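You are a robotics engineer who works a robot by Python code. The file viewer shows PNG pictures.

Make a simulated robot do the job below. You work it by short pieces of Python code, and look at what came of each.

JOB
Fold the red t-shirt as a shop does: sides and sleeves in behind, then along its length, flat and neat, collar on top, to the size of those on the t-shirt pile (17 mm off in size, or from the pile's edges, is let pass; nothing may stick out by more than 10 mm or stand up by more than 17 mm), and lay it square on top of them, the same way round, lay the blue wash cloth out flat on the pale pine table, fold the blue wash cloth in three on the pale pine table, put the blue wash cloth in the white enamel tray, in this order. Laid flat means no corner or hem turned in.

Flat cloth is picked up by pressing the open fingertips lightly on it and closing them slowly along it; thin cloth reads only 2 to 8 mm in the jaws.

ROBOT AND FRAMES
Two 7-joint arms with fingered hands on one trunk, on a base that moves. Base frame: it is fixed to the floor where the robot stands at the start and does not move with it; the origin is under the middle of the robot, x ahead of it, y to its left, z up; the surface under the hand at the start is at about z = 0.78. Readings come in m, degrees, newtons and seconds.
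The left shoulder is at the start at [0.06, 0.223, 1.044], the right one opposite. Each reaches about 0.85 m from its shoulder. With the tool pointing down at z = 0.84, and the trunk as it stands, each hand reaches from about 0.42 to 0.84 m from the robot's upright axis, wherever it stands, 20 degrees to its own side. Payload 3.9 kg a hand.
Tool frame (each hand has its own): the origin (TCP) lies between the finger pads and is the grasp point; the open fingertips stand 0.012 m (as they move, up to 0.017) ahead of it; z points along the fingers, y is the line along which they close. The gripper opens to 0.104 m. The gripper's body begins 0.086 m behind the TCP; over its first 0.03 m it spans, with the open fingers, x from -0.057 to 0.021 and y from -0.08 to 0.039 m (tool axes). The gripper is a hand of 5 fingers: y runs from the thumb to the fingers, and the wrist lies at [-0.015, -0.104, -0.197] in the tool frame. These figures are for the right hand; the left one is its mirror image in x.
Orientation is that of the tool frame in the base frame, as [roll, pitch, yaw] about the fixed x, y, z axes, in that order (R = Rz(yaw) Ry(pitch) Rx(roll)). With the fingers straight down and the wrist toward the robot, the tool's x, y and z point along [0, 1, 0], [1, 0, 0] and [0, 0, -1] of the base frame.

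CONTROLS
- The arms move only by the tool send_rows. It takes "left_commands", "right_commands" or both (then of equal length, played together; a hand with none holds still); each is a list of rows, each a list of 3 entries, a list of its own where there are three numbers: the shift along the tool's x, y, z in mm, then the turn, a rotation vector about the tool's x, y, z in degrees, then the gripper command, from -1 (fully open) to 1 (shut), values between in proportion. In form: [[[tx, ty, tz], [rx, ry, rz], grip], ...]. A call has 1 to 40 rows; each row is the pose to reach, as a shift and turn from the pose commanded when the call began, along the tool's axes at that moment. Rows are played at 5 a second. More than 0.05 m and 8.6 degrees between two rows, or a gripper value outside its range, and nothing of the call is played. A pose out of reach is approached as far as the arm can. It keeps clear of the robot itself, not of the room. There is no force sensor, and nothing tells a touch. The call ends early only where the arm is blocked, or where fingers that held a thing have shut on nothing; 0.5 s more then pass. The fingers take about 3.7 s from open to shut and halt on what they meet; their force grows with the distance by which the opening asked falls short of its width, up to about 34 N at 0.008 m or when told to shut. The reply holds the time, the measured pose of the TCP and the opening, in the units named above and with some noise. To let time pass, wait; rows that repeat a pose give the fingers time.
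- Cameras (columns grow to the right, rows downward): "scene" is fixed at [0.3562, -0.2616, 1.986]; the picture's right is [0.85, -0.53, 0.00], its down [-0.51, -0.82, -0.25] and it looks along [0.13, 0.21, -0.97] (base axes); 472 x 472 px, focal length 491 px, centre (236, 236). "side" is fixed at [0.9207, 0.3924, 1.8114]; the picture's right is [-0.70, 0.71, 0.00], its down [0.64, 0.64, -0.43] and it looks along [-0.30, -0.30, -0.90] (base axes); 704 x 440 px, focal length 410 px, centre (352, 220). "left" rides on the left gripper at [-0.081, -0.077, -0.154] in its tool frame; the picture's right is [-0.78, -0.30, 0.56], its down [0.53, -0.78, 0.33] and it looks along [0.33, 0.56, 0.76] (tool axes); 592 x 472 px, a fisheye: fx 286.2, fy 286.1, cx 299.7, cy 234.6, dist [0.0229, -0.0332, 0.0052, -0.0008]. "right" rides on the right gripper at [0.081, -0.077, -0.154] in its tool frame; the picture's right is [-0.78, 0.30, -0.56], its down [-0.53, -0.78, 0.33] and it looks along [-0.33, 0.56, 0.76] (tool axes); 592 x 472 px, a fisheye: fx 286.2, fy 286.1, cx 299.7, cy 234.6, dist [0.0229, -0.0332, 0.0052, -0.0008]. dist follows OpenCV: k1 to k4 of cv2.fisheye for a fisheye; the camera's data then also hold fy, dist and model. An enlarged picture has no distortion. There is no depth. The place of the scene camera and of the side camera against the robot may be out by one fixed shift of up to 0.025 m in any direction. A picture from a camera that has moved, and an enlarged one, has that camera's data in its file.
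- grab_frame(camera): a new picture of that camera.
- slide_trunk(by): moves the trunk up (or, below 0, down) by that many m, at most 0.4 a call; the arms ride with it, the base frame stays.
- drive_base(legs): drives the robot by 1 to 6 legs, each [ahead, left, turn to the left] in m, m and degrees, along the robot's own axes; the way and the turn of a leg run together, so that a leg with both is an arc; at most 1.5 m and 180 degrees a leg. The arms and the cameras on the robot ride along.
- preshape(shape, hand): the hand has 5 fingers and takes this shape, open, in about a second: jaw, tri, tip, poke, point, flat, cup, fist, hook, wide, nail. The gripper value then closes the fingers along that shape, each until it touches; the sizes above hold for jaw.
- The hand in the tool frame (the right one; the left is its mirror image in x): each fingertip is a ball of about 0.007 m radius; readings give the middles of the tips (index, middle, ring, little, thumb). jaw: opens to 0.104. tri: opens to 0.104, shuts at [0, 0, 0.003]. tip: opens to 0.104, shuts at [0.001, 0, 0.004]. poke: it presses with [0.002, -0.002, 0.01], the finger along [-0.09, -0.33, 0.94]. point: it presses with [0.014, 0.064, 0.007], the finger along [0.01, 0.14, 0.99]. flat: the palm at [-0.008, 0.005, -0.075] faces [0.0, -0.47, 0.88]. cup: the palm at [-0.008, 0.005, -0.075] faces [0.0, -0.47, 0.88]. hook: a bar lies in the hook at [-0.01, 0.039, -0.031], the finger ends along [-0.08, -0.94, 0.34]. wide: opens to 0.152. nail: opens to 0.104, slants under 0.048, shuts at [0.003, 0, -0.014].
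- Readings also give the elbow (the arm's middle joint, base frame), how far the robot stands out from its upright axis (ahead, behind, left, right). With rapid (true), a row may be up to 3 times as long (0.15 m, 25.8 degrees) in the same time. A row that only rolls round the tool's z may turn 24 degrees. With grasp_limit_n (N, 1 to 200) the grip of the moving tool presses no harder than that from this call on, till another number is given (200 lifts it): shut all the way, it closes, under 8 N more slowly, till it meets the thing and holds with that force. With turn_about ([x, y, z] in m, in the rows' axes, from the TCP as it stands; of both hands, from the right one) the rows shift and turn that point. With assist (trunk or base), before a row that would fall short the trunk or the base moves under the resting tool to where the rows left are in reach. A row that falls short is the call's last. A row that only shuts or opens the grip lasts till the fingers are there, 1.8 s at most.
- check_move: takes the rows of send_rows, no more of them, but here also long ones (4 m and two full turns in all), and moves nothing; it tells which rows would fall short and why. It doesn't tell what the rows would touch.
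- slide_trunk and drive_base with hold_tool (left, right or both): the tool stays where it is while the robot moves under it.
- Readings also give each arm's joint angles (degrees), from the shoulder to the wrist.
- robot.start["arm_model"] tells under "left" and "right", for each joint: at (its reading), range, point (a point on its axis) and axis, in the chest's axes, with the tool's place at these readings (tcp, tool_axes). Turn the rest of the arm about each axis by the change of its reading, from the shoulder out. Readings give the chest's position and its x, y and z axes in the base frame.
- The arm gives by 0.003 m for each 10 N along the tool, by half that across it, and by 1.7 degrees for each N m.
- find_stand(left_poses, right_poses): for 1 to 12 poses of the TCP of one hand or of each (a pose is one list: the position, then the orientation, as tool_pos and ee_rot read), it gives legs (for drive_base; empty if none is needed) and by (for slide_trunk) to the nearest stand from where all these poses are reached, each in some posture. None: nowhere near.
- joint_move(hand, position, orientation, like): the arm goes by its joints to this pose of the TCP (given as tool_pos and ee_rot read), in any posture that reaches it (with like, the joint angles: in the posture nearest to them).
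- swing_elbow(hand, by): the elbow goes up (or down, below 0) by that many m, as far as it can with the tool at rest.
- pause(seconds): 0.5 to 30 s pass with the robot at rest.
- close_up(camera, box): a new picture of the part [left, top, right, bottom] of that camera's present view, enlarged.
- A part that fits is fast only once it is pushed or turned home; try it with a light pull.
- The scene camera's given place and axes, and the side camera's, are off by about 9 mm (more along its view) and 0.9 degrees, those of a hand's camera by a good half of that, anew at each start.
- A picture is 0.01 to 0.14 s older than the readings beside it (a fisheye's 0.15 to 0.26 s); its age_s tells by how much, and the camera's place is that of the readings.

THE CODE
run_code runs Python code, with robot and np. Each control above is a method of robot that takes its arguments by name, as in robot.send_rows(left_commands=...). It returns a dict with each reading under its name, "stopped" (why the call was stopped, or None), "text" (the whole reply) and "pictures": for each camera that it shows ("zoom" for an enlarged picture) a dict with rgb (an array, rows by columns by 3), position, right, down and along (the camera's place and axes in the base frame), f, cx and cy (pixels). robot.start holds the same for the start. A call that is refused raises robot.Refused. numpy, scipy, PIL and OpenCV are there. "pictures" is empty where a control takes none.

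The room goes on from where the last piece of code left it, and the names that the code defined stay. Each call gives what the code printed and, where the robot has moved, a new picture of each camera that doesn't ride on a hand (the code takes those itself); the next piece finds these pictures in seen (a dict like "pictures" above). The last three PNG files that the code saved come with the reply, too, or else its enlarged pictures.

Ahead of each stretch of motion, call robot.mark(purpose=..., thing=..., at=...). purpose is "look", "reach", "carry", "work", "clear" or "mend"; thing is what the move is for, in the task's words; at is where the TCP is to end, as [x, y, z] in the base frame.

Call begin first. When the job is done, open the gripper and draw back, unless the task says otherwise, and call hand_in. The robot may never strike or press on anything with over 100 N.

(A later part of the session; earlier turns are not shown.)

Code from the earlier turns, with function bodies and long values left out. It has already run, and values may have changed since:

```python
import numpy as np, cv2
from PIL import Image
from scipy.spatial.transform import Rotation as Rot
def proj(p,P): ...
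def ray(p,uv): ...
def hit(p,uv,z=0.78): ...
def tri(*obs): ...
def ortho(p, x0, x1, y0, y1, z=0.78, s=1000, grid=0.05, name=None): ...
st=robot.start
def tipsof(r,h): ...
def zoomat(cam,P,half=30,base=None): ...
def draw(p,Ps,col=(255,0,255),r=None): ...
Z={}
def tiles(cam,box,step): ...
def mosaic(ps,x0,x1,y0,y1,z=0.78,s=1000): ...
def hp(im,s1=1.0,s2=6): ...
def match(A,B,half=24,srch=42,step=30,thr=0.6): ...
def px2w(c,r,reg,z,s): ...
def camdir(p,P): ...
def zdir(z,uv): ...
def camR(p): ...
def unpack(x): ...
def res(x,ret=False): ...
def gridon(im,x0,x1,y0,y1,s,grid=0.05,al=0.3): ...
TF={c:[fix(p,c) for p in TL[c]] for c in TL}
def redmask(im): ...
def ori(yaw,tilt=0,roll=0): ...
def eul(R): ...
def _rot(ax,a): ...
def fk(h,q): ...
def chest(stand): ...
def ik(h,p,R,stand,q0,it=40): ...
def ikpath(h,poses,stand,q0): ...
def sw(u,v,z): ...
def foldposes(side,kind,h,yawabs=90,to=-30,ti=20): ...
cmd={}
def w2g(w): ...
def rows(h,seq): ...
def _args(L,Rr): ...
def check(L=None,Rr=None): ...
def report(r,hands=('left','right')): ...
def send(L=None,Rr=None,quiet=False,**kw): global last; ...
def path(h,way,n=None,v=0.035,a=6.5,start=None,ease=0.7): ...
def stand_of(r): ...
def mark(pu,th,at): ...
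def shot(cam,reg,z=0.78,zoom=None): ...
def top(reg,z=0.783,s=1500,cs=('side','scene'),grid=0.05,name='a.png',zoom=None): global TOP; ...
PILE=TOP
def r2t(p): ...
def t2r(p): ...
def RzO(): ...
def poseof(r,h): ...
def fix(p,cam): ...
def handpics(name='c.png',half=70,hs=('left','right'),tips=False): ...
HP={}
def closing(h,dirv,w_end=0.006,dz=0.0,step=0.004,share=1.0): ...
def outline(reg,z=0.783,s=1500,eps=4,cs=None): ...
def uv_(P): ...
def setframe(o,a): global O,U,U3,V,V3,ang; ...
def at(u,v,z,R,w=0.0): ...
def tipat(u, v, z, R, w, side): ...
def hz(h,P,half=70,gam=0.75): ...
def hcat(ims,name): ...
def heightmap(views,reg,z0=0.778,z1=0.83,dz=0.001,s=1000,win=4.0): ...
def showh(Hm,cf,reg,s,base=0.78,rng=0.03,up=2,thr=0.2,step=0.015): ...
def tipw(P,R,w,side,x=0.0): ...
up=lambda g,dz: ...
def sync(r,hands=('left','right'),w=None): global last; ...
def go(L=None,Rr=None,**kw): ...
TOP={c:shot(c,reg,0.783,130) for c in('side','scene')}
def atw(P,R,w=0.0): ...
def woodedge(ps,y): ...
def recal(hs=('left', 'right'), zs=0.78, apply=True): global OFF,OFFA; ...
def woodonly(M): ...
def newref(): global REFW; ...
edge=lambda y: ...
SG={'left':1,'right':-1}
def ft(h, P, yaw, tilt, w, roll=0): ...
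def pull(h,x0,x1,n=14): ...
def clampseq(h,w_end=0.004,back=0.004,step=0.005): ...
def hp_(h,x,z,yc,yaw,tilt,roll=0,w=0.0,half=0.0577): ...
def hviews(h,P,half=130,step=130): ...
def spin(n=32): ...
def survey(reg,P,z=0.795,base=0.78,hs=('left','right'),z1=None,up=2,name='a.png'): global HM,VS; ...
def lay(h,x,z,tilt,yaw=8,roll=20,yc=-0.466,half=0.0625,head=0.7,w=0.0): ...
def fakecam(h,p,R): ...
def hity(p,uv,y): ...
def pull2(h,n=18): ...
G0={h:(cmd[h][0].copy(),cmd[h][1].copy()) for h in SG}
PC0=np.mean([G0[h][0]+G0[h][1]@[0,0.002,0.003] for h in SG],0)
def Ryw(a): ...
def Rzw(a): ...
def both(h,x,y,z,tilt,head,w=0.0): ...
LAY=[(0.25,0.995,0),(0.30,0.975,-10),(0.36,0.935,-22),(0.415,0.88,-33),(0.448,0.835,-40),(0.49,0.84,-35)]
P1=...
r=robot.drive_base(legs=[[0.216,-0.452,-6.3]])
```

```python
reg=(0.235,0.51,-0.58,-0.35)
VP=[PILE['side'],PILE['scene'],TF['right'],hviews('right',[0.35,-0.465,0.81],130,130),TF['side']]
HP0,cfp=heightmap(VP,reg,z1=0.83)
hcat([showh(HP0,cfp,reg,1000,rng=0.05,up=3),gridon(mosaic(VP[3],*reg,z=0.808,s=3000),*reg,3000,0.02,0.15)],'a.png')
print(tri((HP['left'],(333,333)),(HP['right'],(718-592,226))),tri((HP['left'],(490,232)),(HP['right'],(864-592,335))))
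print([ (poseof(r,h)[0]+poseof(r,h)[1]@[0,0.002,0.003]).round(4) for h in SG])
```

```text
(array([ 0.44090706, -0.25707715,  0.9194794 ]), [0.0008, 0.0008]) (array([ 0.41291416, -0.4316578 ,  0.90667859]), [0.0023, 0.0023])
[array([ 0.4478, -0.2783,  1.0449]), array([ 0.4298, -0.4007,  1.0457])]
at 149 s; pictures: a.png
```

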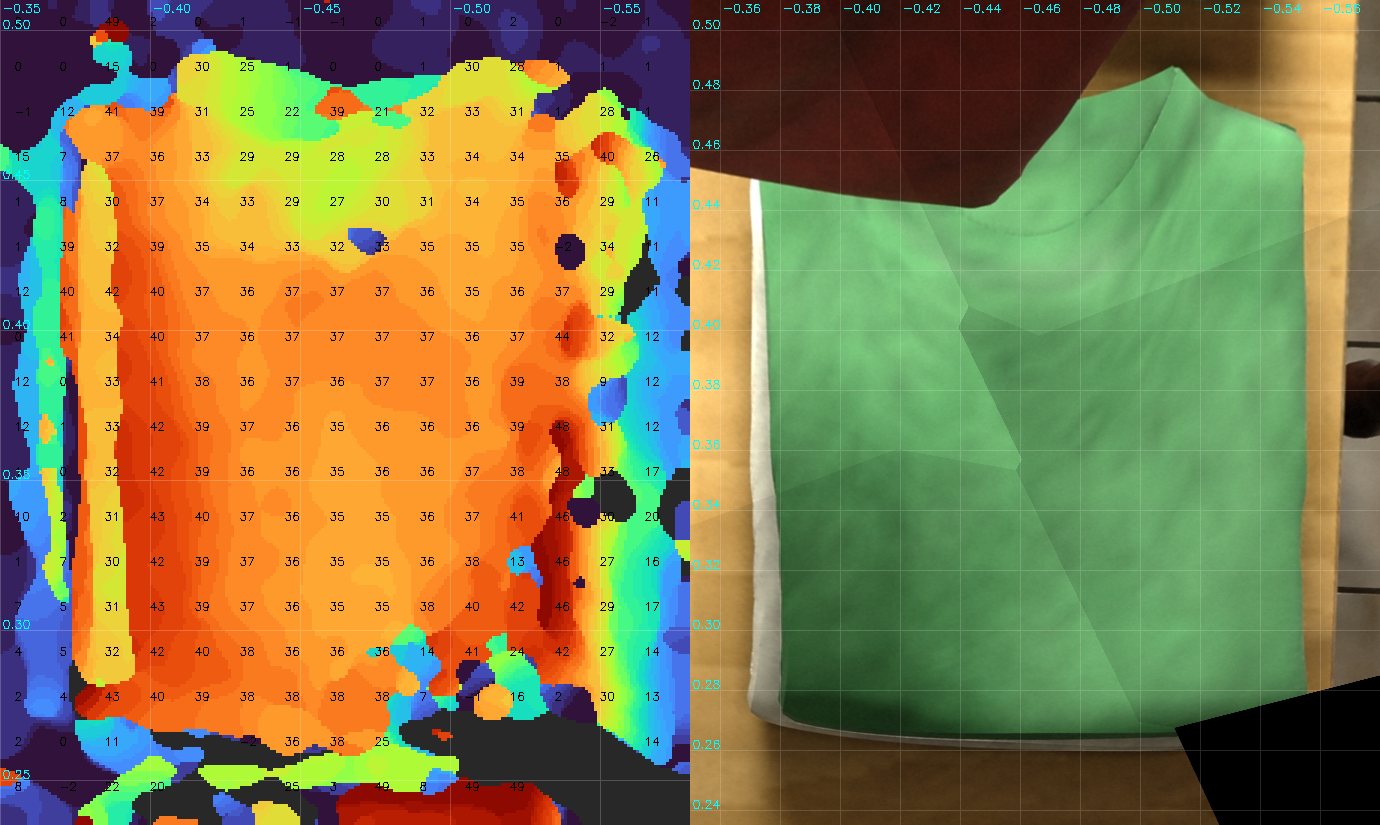

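```python
YC=-0.4625
def both2(h,x,y,z,tilt,head,w=0.0,sp=0.001):
    p,R,w=both(h,x,y,z,tilt,head,w);return (p+[0,SG[h]*sp,0],R,w)
P1={h:path(h,[both2(h,0.32,-0.43,1.045,2,-2),both2(h,0.256,YC,1.016,-2,0.5)],n=16) for h in SG}
LAY=[(0.262,0.998,-4),(0.305,0.975,-12),(0.36,0.935,-23),(0.41,0.885,-33),(0.434,0.853,-38)]
check(P1['left']+[both2('left',x,YC,z,t,0.5) for x,z,t in LAY+[(0.447,0.838,-40),(0.49,0.85,-35)]],P1['right']+[both2('right',x,YC,z,t,0.5) for x,z,t in LAY+[(0.447,0.838,-40),(0.49,0.85,-35)]])
r=go(P1['left'],P1['right'])
handpics(half=150)
hcat([hz('side',[0.27,-0.46,0.87],50)['rgb'],hz('scene',[0.27,-0.46,0.83],60)['rgb']],'a.png')
```

```text
every row is in reach
left fingertips at the last pose, as now bent (base frame): [[0.494, -0.408, 0.848], [0.494, -0.392, 0.842], [0.49, -0.375, 0.843], [0.499, -0.357, 0.846], [0.481, -0.398, 0.857]]
right fingertips at the last pose, as now bent (base frame): [[0.496, -0.52, 0.847], [0.498, -0.536, 0.841], [0.495, -0.553, 0.841], [0.504, -0.57, 0.844], [0.484, -0.529, 0.857]]
t 153.1 stopped None
  left [ 0.2538 -0.3995  1.0191] err mm [ 0.1 -1.4  0.2] deg [ 0.  -0.2 -0.2] w 0.0039 q [116.1, 16.0, -69.7, 123.9, 76.5, -98.3, 109.2] elb [0.305, -0.049, 1.14]
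  right [ 0.2554 -0.5283  1.0189] err mm [ 0.6 -1.4  0.1] deg [ 0.1 -0.1 -0.1] w 0.007 q [103.5, 69.4, -57.2, 128.9, 99.8, -79.6, 48.5] elb [0.007, -0.832, 1.063]
at 153 s; pictures: scene, side, c.png, a.png
```

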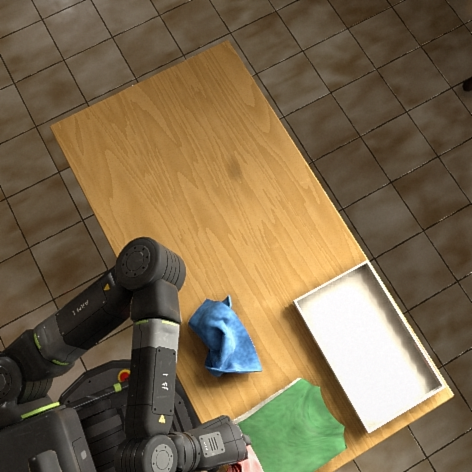

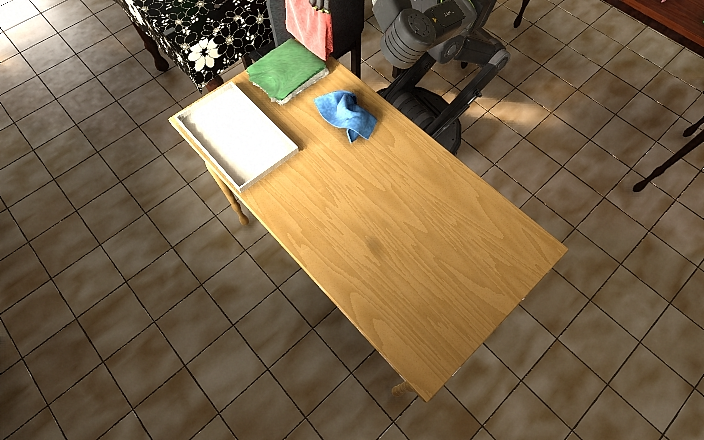

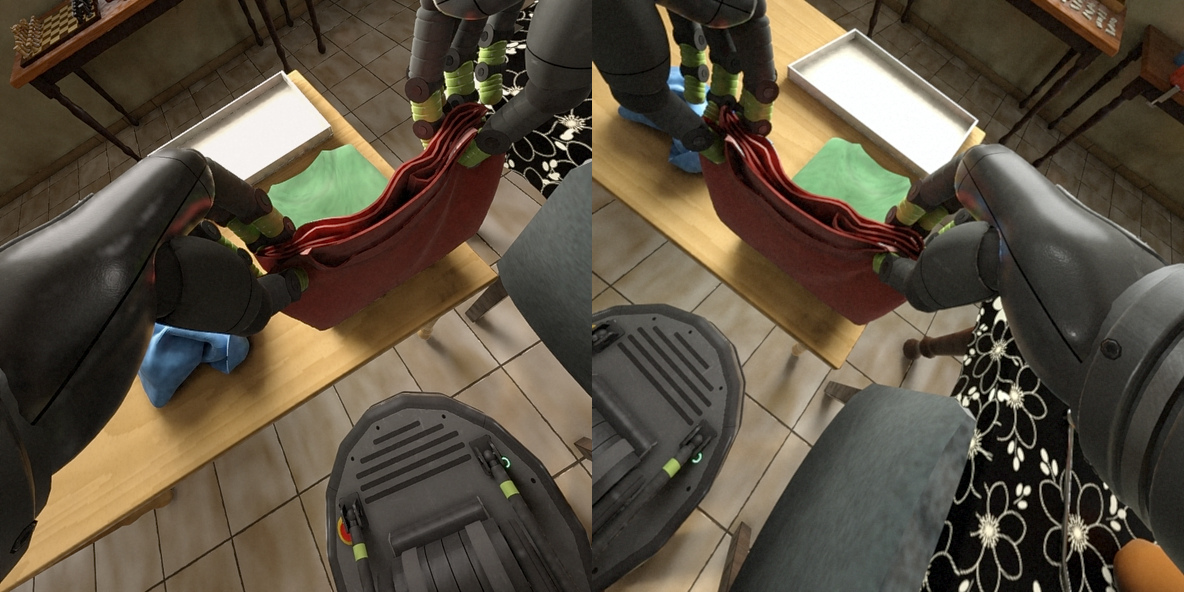

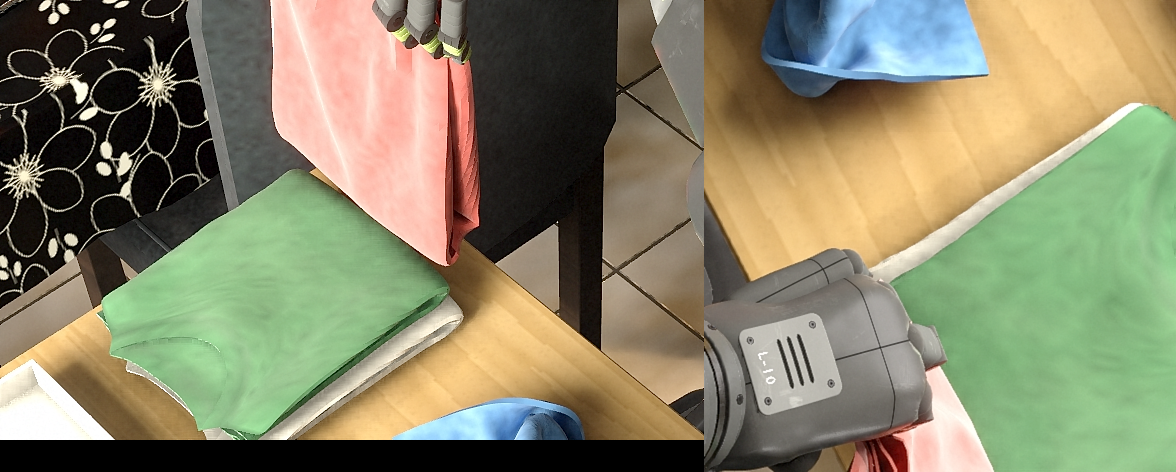

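```python
zs=hz('side',[0.27,-0.46,0.87],50)
print(hity(zs,(448,266),-0.374).round(3),hity(zs,(275,136),-0.556).round(3))
LAY=[(0.257,1.001,-4),(0.300,0.976,-12),(0.357,0.937,-23),(0.408,0.887,-33),(0.434,0.855,-38)]
P1={h:path(h,[both2(h,x,YC,z,t,0.5) for x,z,t in LAY],n=22) for h in SG}
mark('carry','red t-shirt',[0.447,-0.40,0.838])
r=go(P1['left'],P1['right'])
handpics(half=150)
hcat([hz('side',[0.35,-0.46,0.83],45)['rgb'],hz('scene',[0.35,-0.46,0.83],70)['rgb']],'b.png')
def handtop(reg,z,s=2200,P=None,name='a.png',cs=('scene','left','right')):
    P=[(reg[0]+reg[1])/2,(reg[2]+reg[3])/2,z]
    global TOP
    TOP={c:(hviews(c,P,150,150) if c in SG else shot(c,reg,z,100)) for c in cs}
    hcat([gridon(mosaic(TOP[c],*reg,z=z,s=s),*reg,s,0.02,0.15) for c in cs],name)
handtop((0.22,0.51,-0.59,-0.34),0.825,2000)
```

```text
[ 0.278 -0.374  0.844] [ 0.283 -0.556  0.849]
t 158.2 stopped None
  left [ 0.4332 -0.3991  0.8588] err mm [-0.5 -1.   0.3] deg [ 0.1 -0.1 -0.1] w 0.0039 q [92.1, 16.0, -73.3, 73.0, 87.6, -83.8, 64.7] elb [0.317, -0.052, 1.007]
  right [ 0.4353 -0.5275  0.8584] err mm [ 0.5 -0.6  0.1] deg [0.  0.1 0.2] w 0.0051 q [94.3, 31.3, -75.0, 63.6, 99.0, -91.5, 23.8] elb [0.186, -0.711, 1.021]
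at 158 s; pictures: scene, side, c.png, b.png, a.png
```

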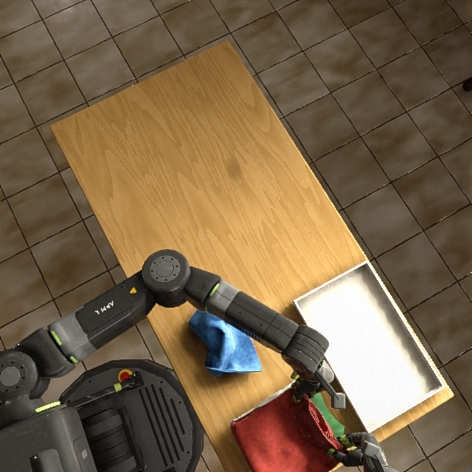

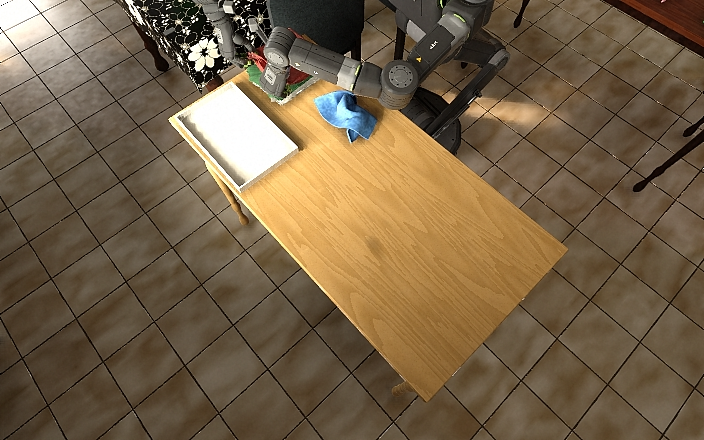

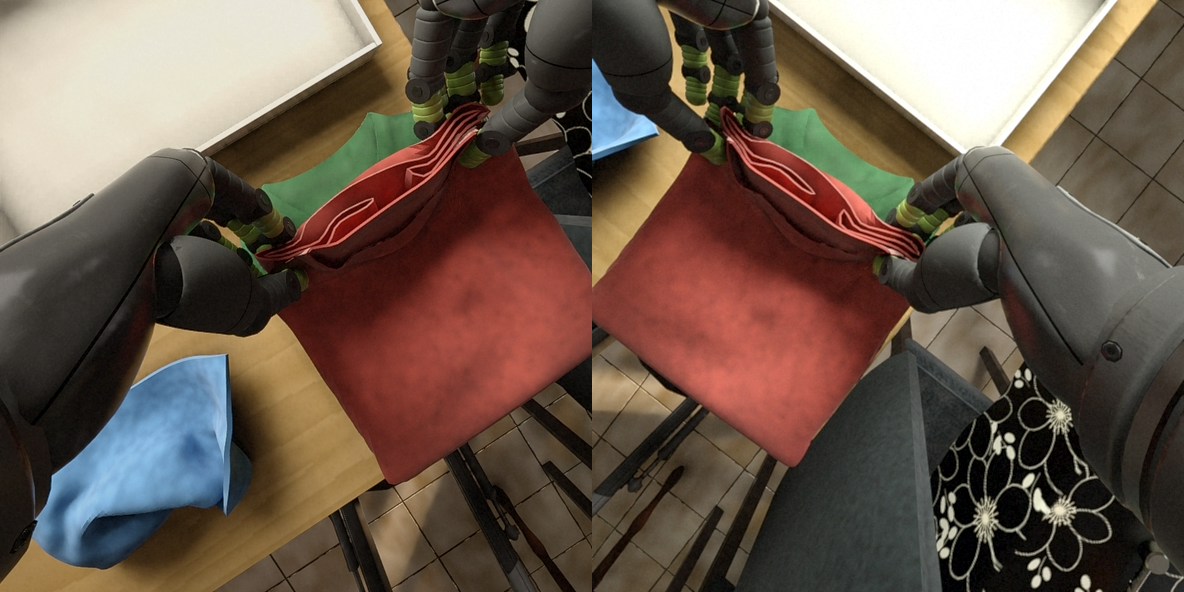

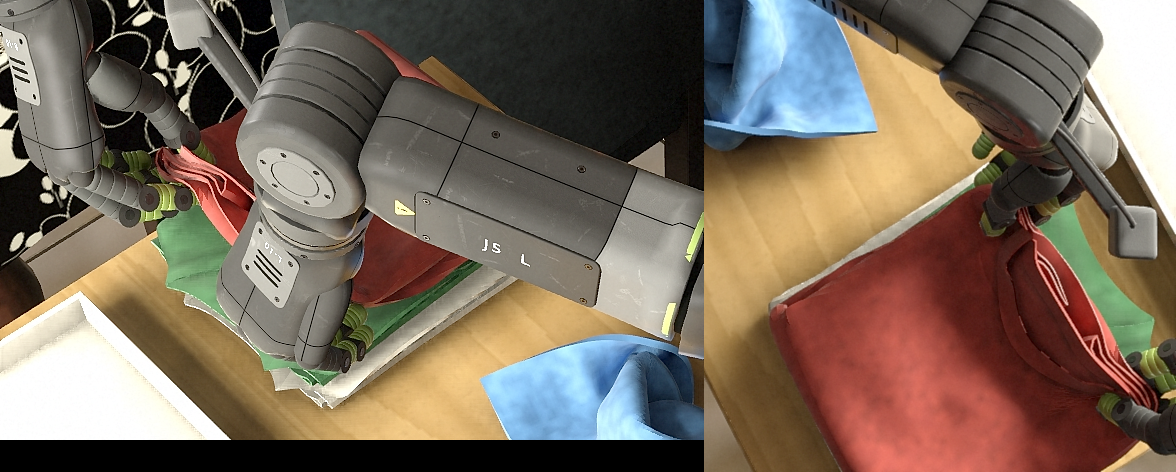

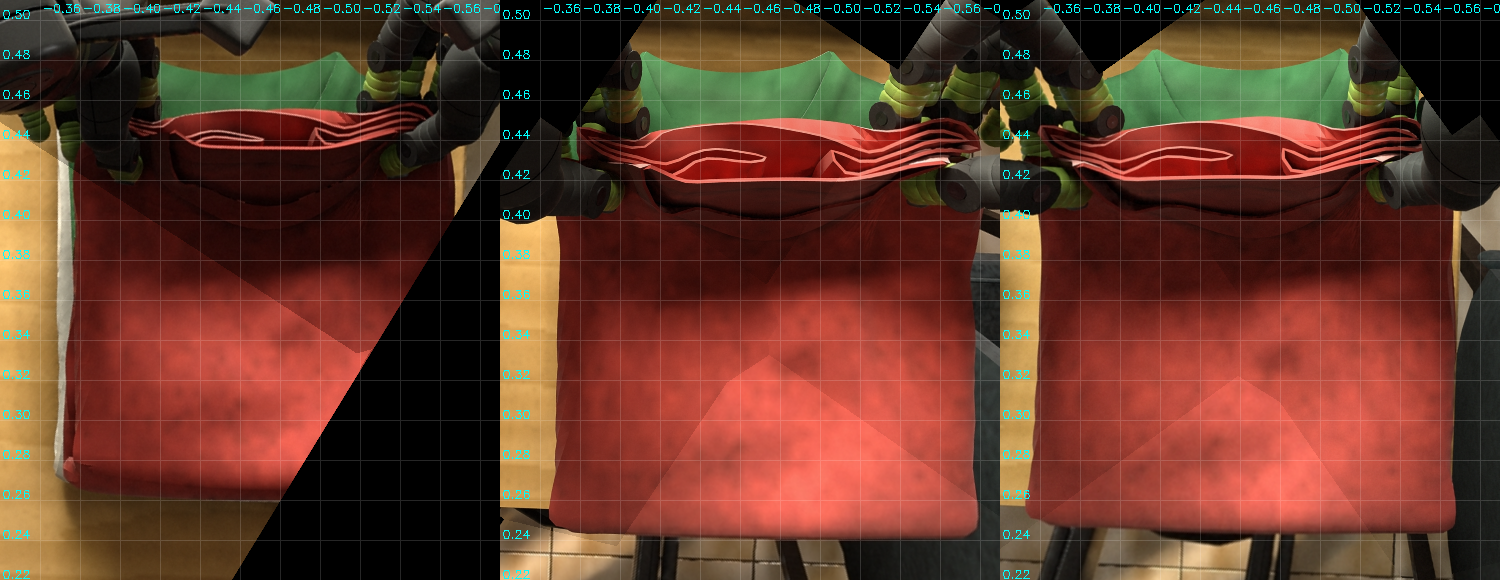

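```python
YC=-0.4595
P1={h:path(h,[both2(h,0.4455,YC,0.841,-43,0.5)],n=6) for h in SG}
for h in SG:
    p,R,_=P1[h][-1];f=p+R@[0,0.011,0.0035]
    P1[h]+=[tipw(f,R,w,1) for w in(0.010,0.015,0.020,0.025,0.028)]
    _,R2,_=both2(h,0,0,0,-36,0.5);_,R3,_=both2(h,0,0,0,-20,0.5)
    P1[h]+=path(h,[tipw(f+[0.025,0,0.003],R,0.028,1),tipw(f+[0.052,0,0.012],R2,0.028,1),tipw(f+[0.066,SG[h]*0.01,0.04],R2,0.028,1),tipw(f+[0.06,SG[h]*0.03,0.10],R3,0.03,1)],n=16,start=P1[h][-1])
r=go(P1['left'][:6],P1['right'][:6],quiet=True)
mark('clear','red t-shirt',P1['left'][-1][0])
r=go(P1['left'][6:],P1['right'][6:])
hcat([hz('left',[0.40,-0.46,0.83],130)['rgb'],hz('right',[0.40,-0.46,0.83],130)['rgb']],'c.png')
hcat([hz('side',[0.37,-0.46,0.83],45)['rgb'],hz('scene',[0.37,-0.46,0.83],70)['rgb']],'b.png')
handtop((0.22,0.51,-0.59,-0.34),0.835,2000)
```

```text
t 164.4 stopped None
  left [ 0.4917 -0.3638  0.9456] err mm [-0.3 -0.7  0.8] deg [-0.  -0.1 -0.1] w 0.0273 q [101.3, 20.8, -72.2, 76.0, 80.7, -82.4, 60.8] elb [0.315, -0.024, 1.059]
  right [ 0.4935 -0.5576  0.9447] err mm [ 0.4 -1.4  0. ] deg [0.2 0.1 0.1] w 0.0293 q [102.3, 32.2, -72.1, 59.3, 96.1, -85.4, 15.8] elb [0.183, -0.715, 1.063]
at 164 s; pictures: scene, side, c.png, b.png, a.png
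```

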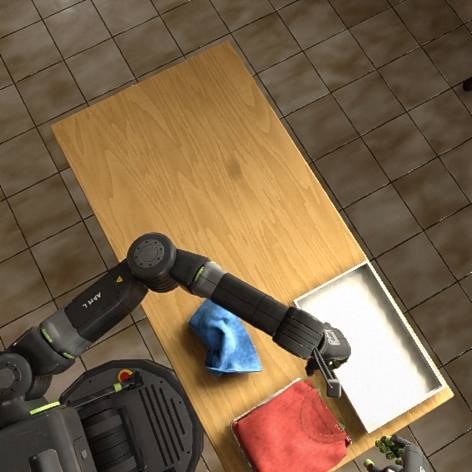

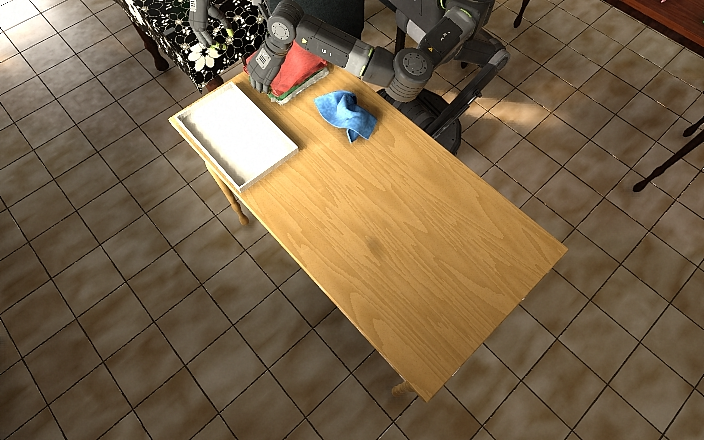

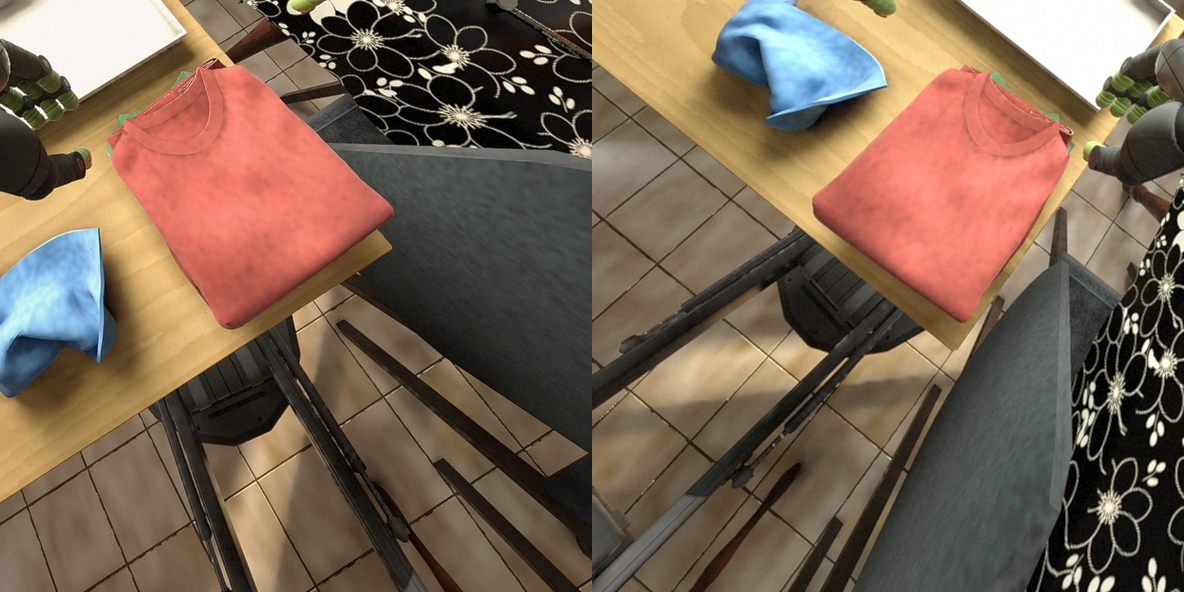

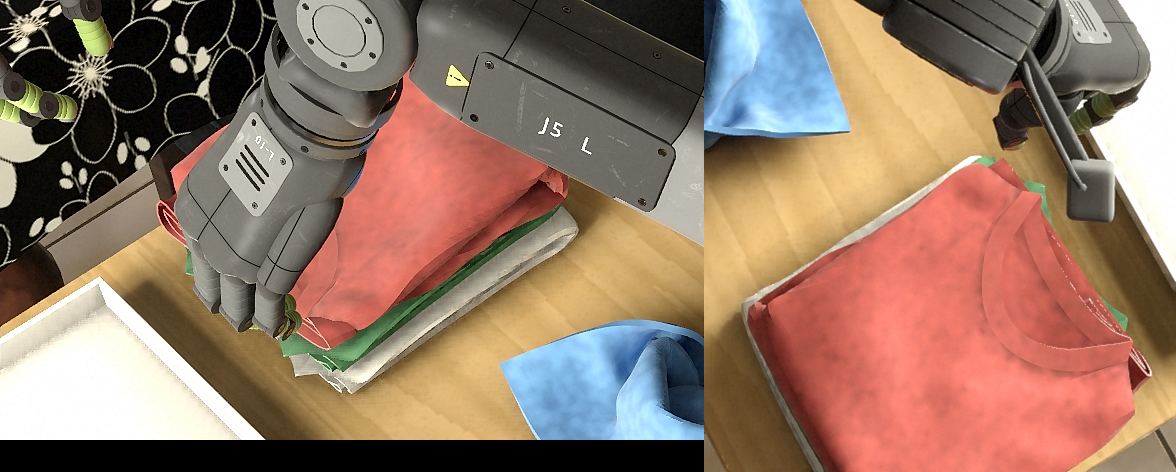

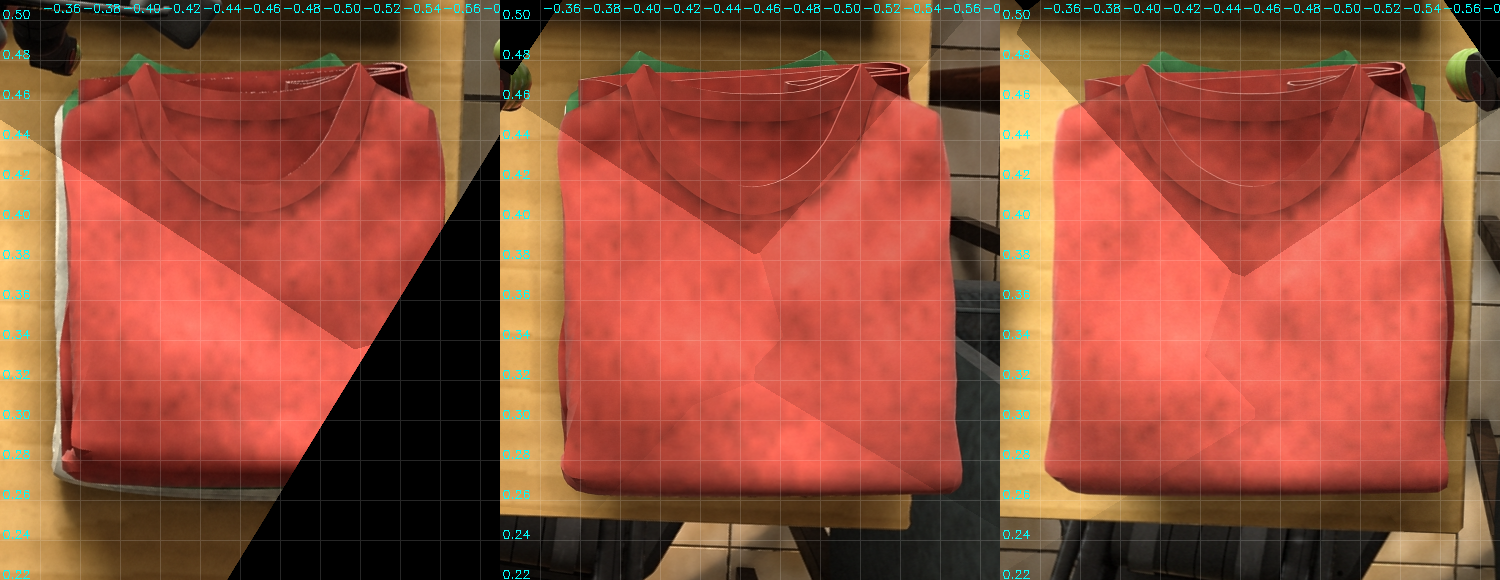

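```python
reg=(0.235,0.51,-0.58,-0.35)
VS=[shot('side',reg,0.835,100),TOP['scene'],TOP['left'],TOP['right']]
Hm,cf=heightmap(VS,reg,z0=0.80,z1=0.875)
hcat([showh(Hm,cf,reg,1000,base=0.816,rng=0.05,up=3,step=0.0125),gridon(mosaic(VS[3],*reg,z=0.84,s=3000),*reg,3000,0.02,0.15)],'a.png')
def hull(views,reg,zs,maskf,s=1000):
    # visual hull of the red silhouettes at several heights
    out=[]
    for z in zs:
        m=None
        for v in views:
            I=mosaic(v,*reg,z=z,s=s);k=(maskf(I)>0)|(I.max(2)==0)
            m=k if m is None else m&k
        out.append(m)
    return out
def red2(I):
    I=I.astype(float);return cv2.morphologyEx(((I[...,0]>1.75*I[...,1])&(I[...,0]>25)).astype(np.uint8),cv2.MORPH_CLOSE,np.ones((5,5)))
zs=[0.822,0.828,0.834,0.84,0.846]
for z,m in zip(zs,hull(VS[1:],reg,zs,red2)):
    row=lambda x:(lambda c:(round(reg[3]-c.min()/1000,3),round(reg[3]-(c.max()+1)/1000,3)))(np.nonzero(m[int((reg[1]-x)*1000)])[0])
    col=lambda y:(lambda c:(round(reg[1]-(c.max()+1)/1000,3),round(reg[1]-c.min()/1000,3)))(np.nonzero(m[:,int((reg[3]-y)*1000)])[0])
    print(z,[row(x) for x in(0.44,0.40,0.35,0.31,0.28)],[col(y) for y in(-0.41,-0.46,-0.52)])
```

```text
0.822 [(np.float64(-0.372), np.float64(-0.56)), (np.float64(-0.375), np.float64(-0.563)), (np.float64(-0.373), np.float64(-0.568)), (np.float64(-0.372), np.float64(-0.566)), (np.float64(-0.373), np.float64(-0.564))] [(np.float64(0.266), np.float64(0.476)), (np.float64(0.266), np.float64(0.475)), (np.float64(0.254), np.float64(0.478))]
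0.828 [(np.float64(-0.372), np.float64(-0.559)), (np.float64(-0.375), np.float64(-0.562)), (np.float64(-0.373), np.float64(-0.568)), (np.float64(-0.371), np.float64(-0.565)), (np.float64(-0.372), np.float64(-0.564))] [(np.float64(0.267), np.float64(0.476)), (np.float64(0.266), np.float64(0.475)), (np.float64(0.258), np.float64(0.478))]
0.834 [(np.float64(-0.371), np.float64(-0.559)), (np.float64(-0.374), np.float64(-0.562)), (np.float64(-0.372), np.float64(-0.567)), (np.float64(-0.371), np.float64(-0.564)), (np.float64(-0.371), np.float64(-0.564))] [(np.float64(0.267), np.float64(0.476)), (np.float64(0.266), np.float64(0.475)), (np.float64(0.262), np.float64(0.478))]
0.84 [(np.float64(-0.371), np.float64(-0.558)), (np.float64(-0.374), np.float64(-0.561)), (np.float64(-0.372), np.float64(-0.564)), (np.float64(-0.371), np.float64(-0.563)), (np.float64(-0.371), np.float64(-0.564))] [(np.float64(0.268), np.float64(0.475)), (np.float64(0.267), np.float64(0.474)), (np.float64(0.266), np.float64(0.478))]
0.846 [(np.float64(-0.374), np.float64(-0.555)), (np.float64(-0.374), np.float64(-0.559)), (np.float64(-0.373), np.float64(-0.562)), (np.float64(-0.372), np.float64(-0.56)), (np.float64(-0.372), np.float64(-0.563))] [(np.float64(0.27), np.float64(0.472)), (np.float64(0.269), np.float64(0.473)), (np.float64(0.27), np.float64(0.477))]
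at 164 s; pictures: a.png
```

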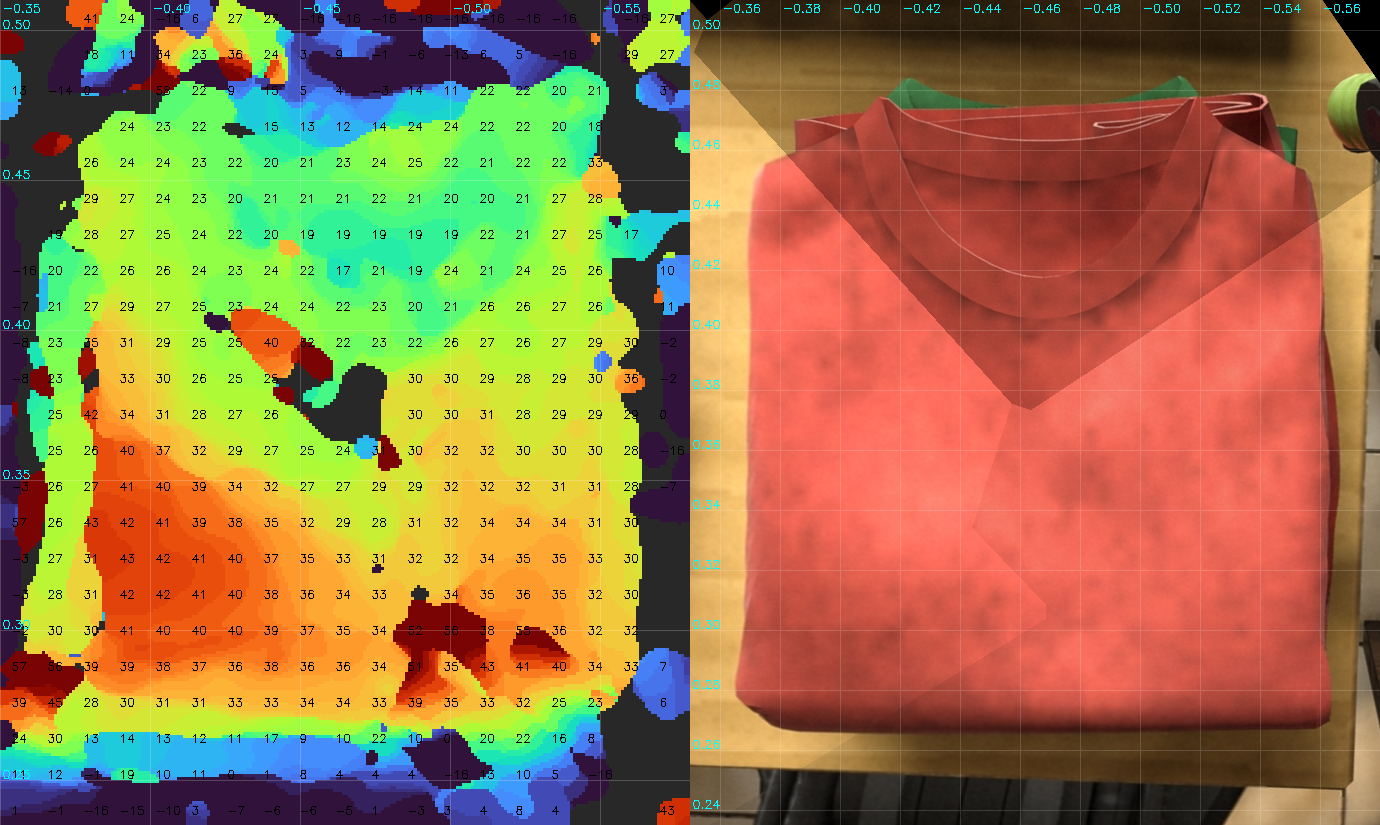

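```python
def toolhit(z,uv,p,R,xt):
    o,d=ray(z,uv);o=R.T@(o-p);d=R.T@d;return (o+d*(xt-o[0])/d[0]).round(4)
p,R=poseof(st,'left');z=fix(Z['left','f'],'left')
print('open',[toolhit(z,uv,p,R,-0.0135) for uv in[(325,218),(228,183)]],toolhit(z,(343,270),p,R,-0.006))
handpics(half=50,tips=True)
hcat([hz('right',[0.33,-0.56,0.83],60)['rgb'],hz('left',[0.33,-0.375,0.83],60)['rgb']],'a.png')
ZCH=[hz('left',[0.24,-0.64,0.86],90,0.5),hz('right',[0.24,-0.64,0.86],90,0.5)]
hcat([a['rgb'] for a in ZCH],'b.png')
```

```text
open [array([-0.0135,  0.0543, -0.0108]), array([-0.0135,  0.0492, -0.0305])] [-0.006   0.0584  0.0038]
at 164 s; pictures: c.png, a.png, b.png
```

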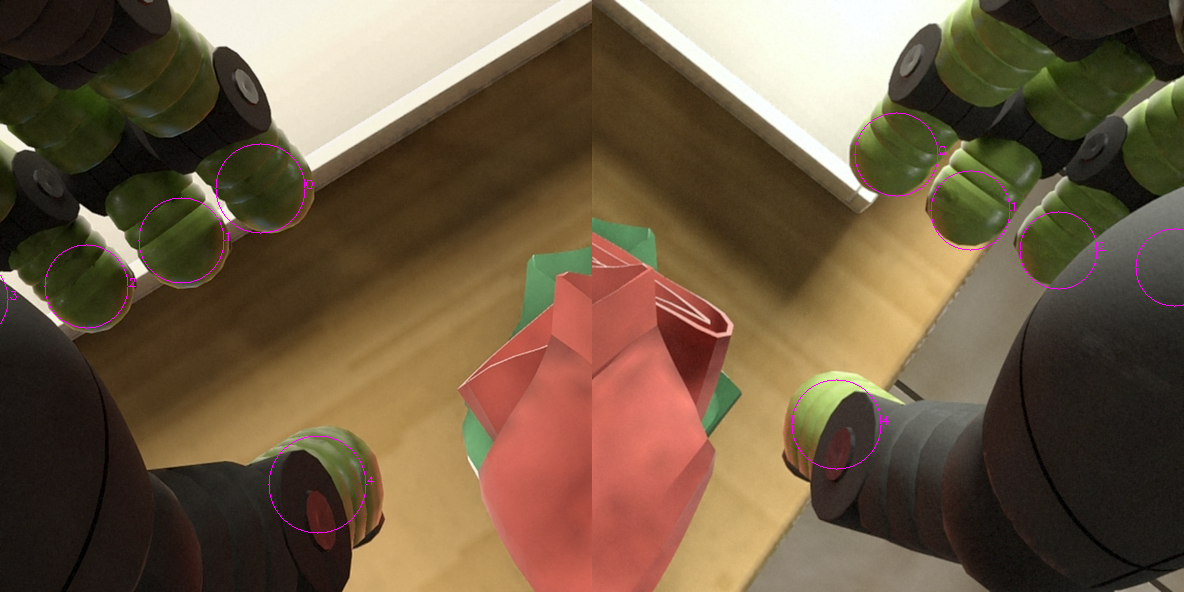

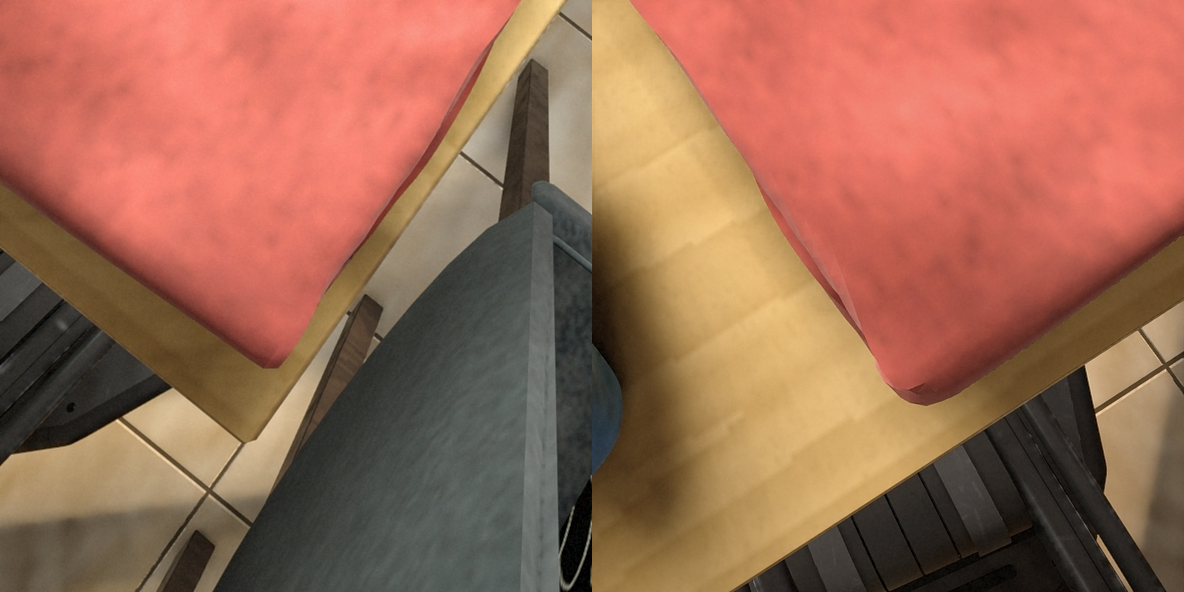

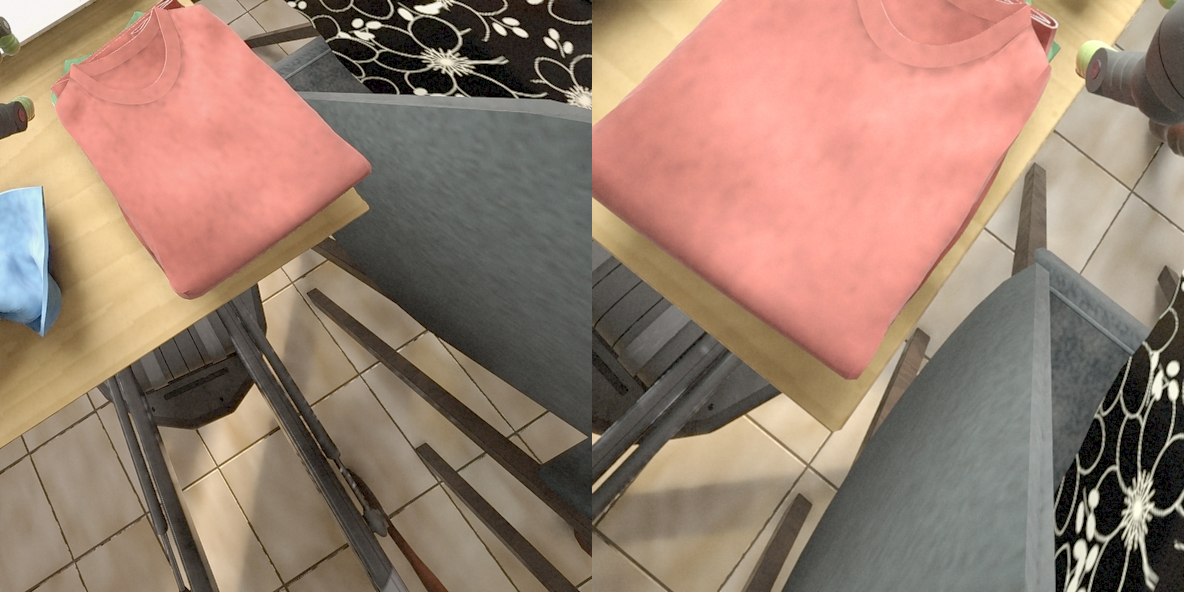

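```python
p,R=poseof(r,'left')
print('w28 index DIP',toolhit(HP['left'],(247,87),p,R,-0.0135),'ring DIP',toolhit(HP['left'],(47,183),p,R,0.0205))
print(tri((ZCH[0],(492,109)),(ZCH[1],(441,452))),tri((ZCH[0],(300,101)),(ZCH[1],(443,265))))
for uv in[(590,121),(400,104)]:
    best=min(((tri((ZCH[0],uv),(ZCH[1],(442,v)))) for v in range(270,592,4)),key=lambda a:a[1][0]);print(uv,best)
WQ=0.075
def side_pose(h,x,yfront,z=0.8285,w=WQ,tilt=0):
    R=ori(-SG[h]*90+0.5,tilt,-SG[h]*4)
    return tipw([x,yfront+SG[h]*0.007,z],R,w,1,SG[h]*0.011)
stand=tuple(r['robot x, y, heading'])
for h,yf in(('left',-0.38),('right',-0.553)):
    o=ikpath(h,[side_pose(h,x,yf)[:2] for x in(0.45,0.41,0.35,0.295)],stand,np.array([95,45,-72,80,105,-75,-50.]))
    print(h,[round(a[0]*1000) for a in o],[round(a[1]) for a in o],[a[2].round(2) for a in o],o[-1][3].round())
    p,R,w=side_pose(h,0.295,yf);print(' thumb',(p+R@[0,-w/2-0.007,0.003]).round(3),'cam',(p+R@[-SG[h]*0.081,-0.077,-0.154]).round(3),'body',(p+R@[-SG[h]*0.021,-0.08,-0.086]).round(3))
```

```text
w28 index DIP [-0.0135  0.0322 -0.0052] ring DIP [ 0.0205  0.0332 -0.0131]
(array([ 0.28343567, -0.65578891,  0.85673674]), [0.0136, 0.0136]) (array([ 0.29705382, -0.63923395,  0.713909  ]), [0.0173, 0.0173])
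(590, 121) (array([ 0.25296154, -0.68340479,  0.86872759]), [0.01, 0.01])
(400, 104) (array([ 0.23598524, -0.70114937,  0.74565209]), [0.0003, 0.0003])
left [0, 0, 0, 0] [49, 50, 36, 25] [array([0.3 , 0.03, 1.  ]), array([0.29, 0.05, 1.  ]), array([0.28, 0.07, 1.  ]), array([0.28, 0.08, 1.  ])] [ 90.  39. -81. 119.  89. -59.  -2.]
 thumb [ 0.283 -0.284  0.83 ] cam [ 0.213 -0.252  0.992] body [ 0.268 -0.249  0.92 ]
right [0, 0, 0, 0] [23, 26, 30, 33] [array([ 0.17, -0.73,  1.01]), array([ 0.13, -0.77,  1.  ]), array([ 0.08, -0.8 ,  1.  ]), array([ 0.03, -0.82,  1.  ])] [ 83.  64. -71. 100. 118. -82. -64.]
 thumb [ 0.285 -0.649  0.83 ] cam [ 0.215 -0.682  0.992] body [ 0.27  -0.685  0.92 ]
at 164 s; pictures: none, as the robot has not moved
```

```python
for uv in[(320,101),(400,104),(450,107),(492,109),(540,115),(590,121)]:
    best=min(((tri((ZCH[0],uv),(ZCH[1],(442-(v>450)*(v-450)*0.02,v))),v) for v in range(260,1400,3)),key=lambda a:a[0][1][0]);print(uv,best)
g=lambda h:fix(robot.grab_frame(camera=h)['pictures'][h],h)
A,B=g('left'),g('right');pts=[[0.236,-0.70,0.746],[0.24,-0.68,0.80],[0.24,-0.66,0.86],[0.24,-0.65,0.90]]
hcat([draw(dict(a,rgb=(255*(a['rgb']/255.)**0.5).astype(np.uint8)),pts,r=3) for a in(A,B)],'a.png')
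```

```text
(320, 101) ((array([ 0.23363593, -0.70066296,  0.64617179]), [0.0, 0.0]), 353)
(400, 104) ((array([ 0.23598524, -0.70114937,  0.74565209]), [0.0003, 0.0003]), 446)
(450, 107) ((array([ 0.23474002, -0.70226253,  0.78521859]), [0.0002, 0.0002]), 506)
(492, 109) ((array([ 0.23449755, -0.70269964,  0.8124135 ]), [0.0001, 0.0001]), 557)
(540, 115) ((array([ 0.22806863, -0.70712389,  0.8313461 ]), [0.0002, 0.0002]), 617)
(590, 121) ((array([ 0.2215723 , -0.71190811,  0.84763191]), [0.0, 0.0]), 683)
at 164 s; pictures: a.png
```

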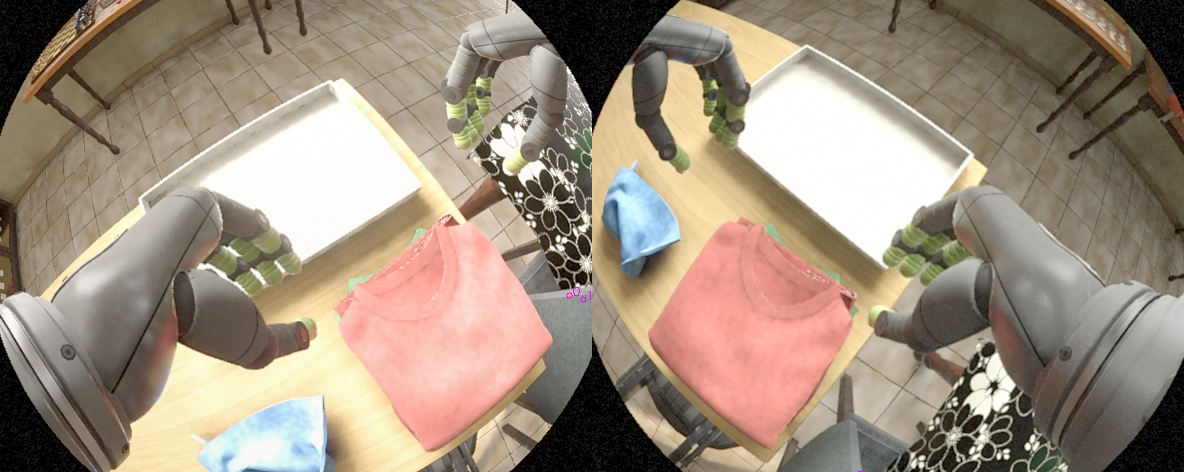

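```python
def side_pose(h,x,yfront,z=0.8285,w=0.09,tilt=-3):
    R=ori(-SG[h]*90+0.5,tilt,-SG[h]*4)
    return tipw([x,yfront+SG[h]*0.007,z],R,w,1,SG[h]*0.011)
YO={'left':-0.358,'right':-0.580};YI={'left':-0.380,'right':-0.554}
def squeeze(h,x,yi=None,z=0.8285):
    yi=YI[h] if yi is None else yi
    return [side_pose(h,x,YO[h]+(yi-YO[h])*k,z) for k in(0.3,0.6,0.85,1,1,1)]
def unsq(h,x,yi=None,z=0.8285):
    yi=YI[h] if yi is None else yi
    return [side_pose(h,x,YO[h]+(yi-YO[h])*k,z) for k in(0.8,0.4,0)]
P1={h:path(h,[up(side_pose(h,0.40,YO[h]+SG[h]*0.005),0.06),side_pose(h,0.35,YO[h])],n=18) for h in SG}
mark('work','red t-shirt',side_pose('left',0.35,YI['left'])[0])
r=go(P1['left']+squeeze('left',0.35),P1['right']+squeeze('right',0.35),grasp_limit_n=200)
hcat([hz('left',[0.34,-0.40,0.835],80)['rgb'],hz('right',[0.34,-0.53,0.835],80)['rgb']],'c.png')
handtop((0.24,0.50,-0.60,-0.33),0.835,2500,cs=('scene','side'))
```

```text
t 169.4 stopped None
  left [ 0.3383 -0.3218  0.8357] err mm [-0.5 -0.4  0.2] deg [0.1 0.  0.1] w 0.0905 q [82.8, 35.2, -69.5, 108.3, 89.5, -71.3, -10.4] elb [0.283, 0.057, 0.969]
  right [ 0.3402 -0.6141  0.8356] err mm [ 0.5 -1.3  0.1] deg [ 0.1 -0.1 -0. ] w 0.0913 q [81.1, 54.0, -63.0, 87.6, 111.2, -90.5, -64.6] elb [0.081, -0.797, 0.986]
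at 169 s; pictures: scene, side, c.png, a.png
```

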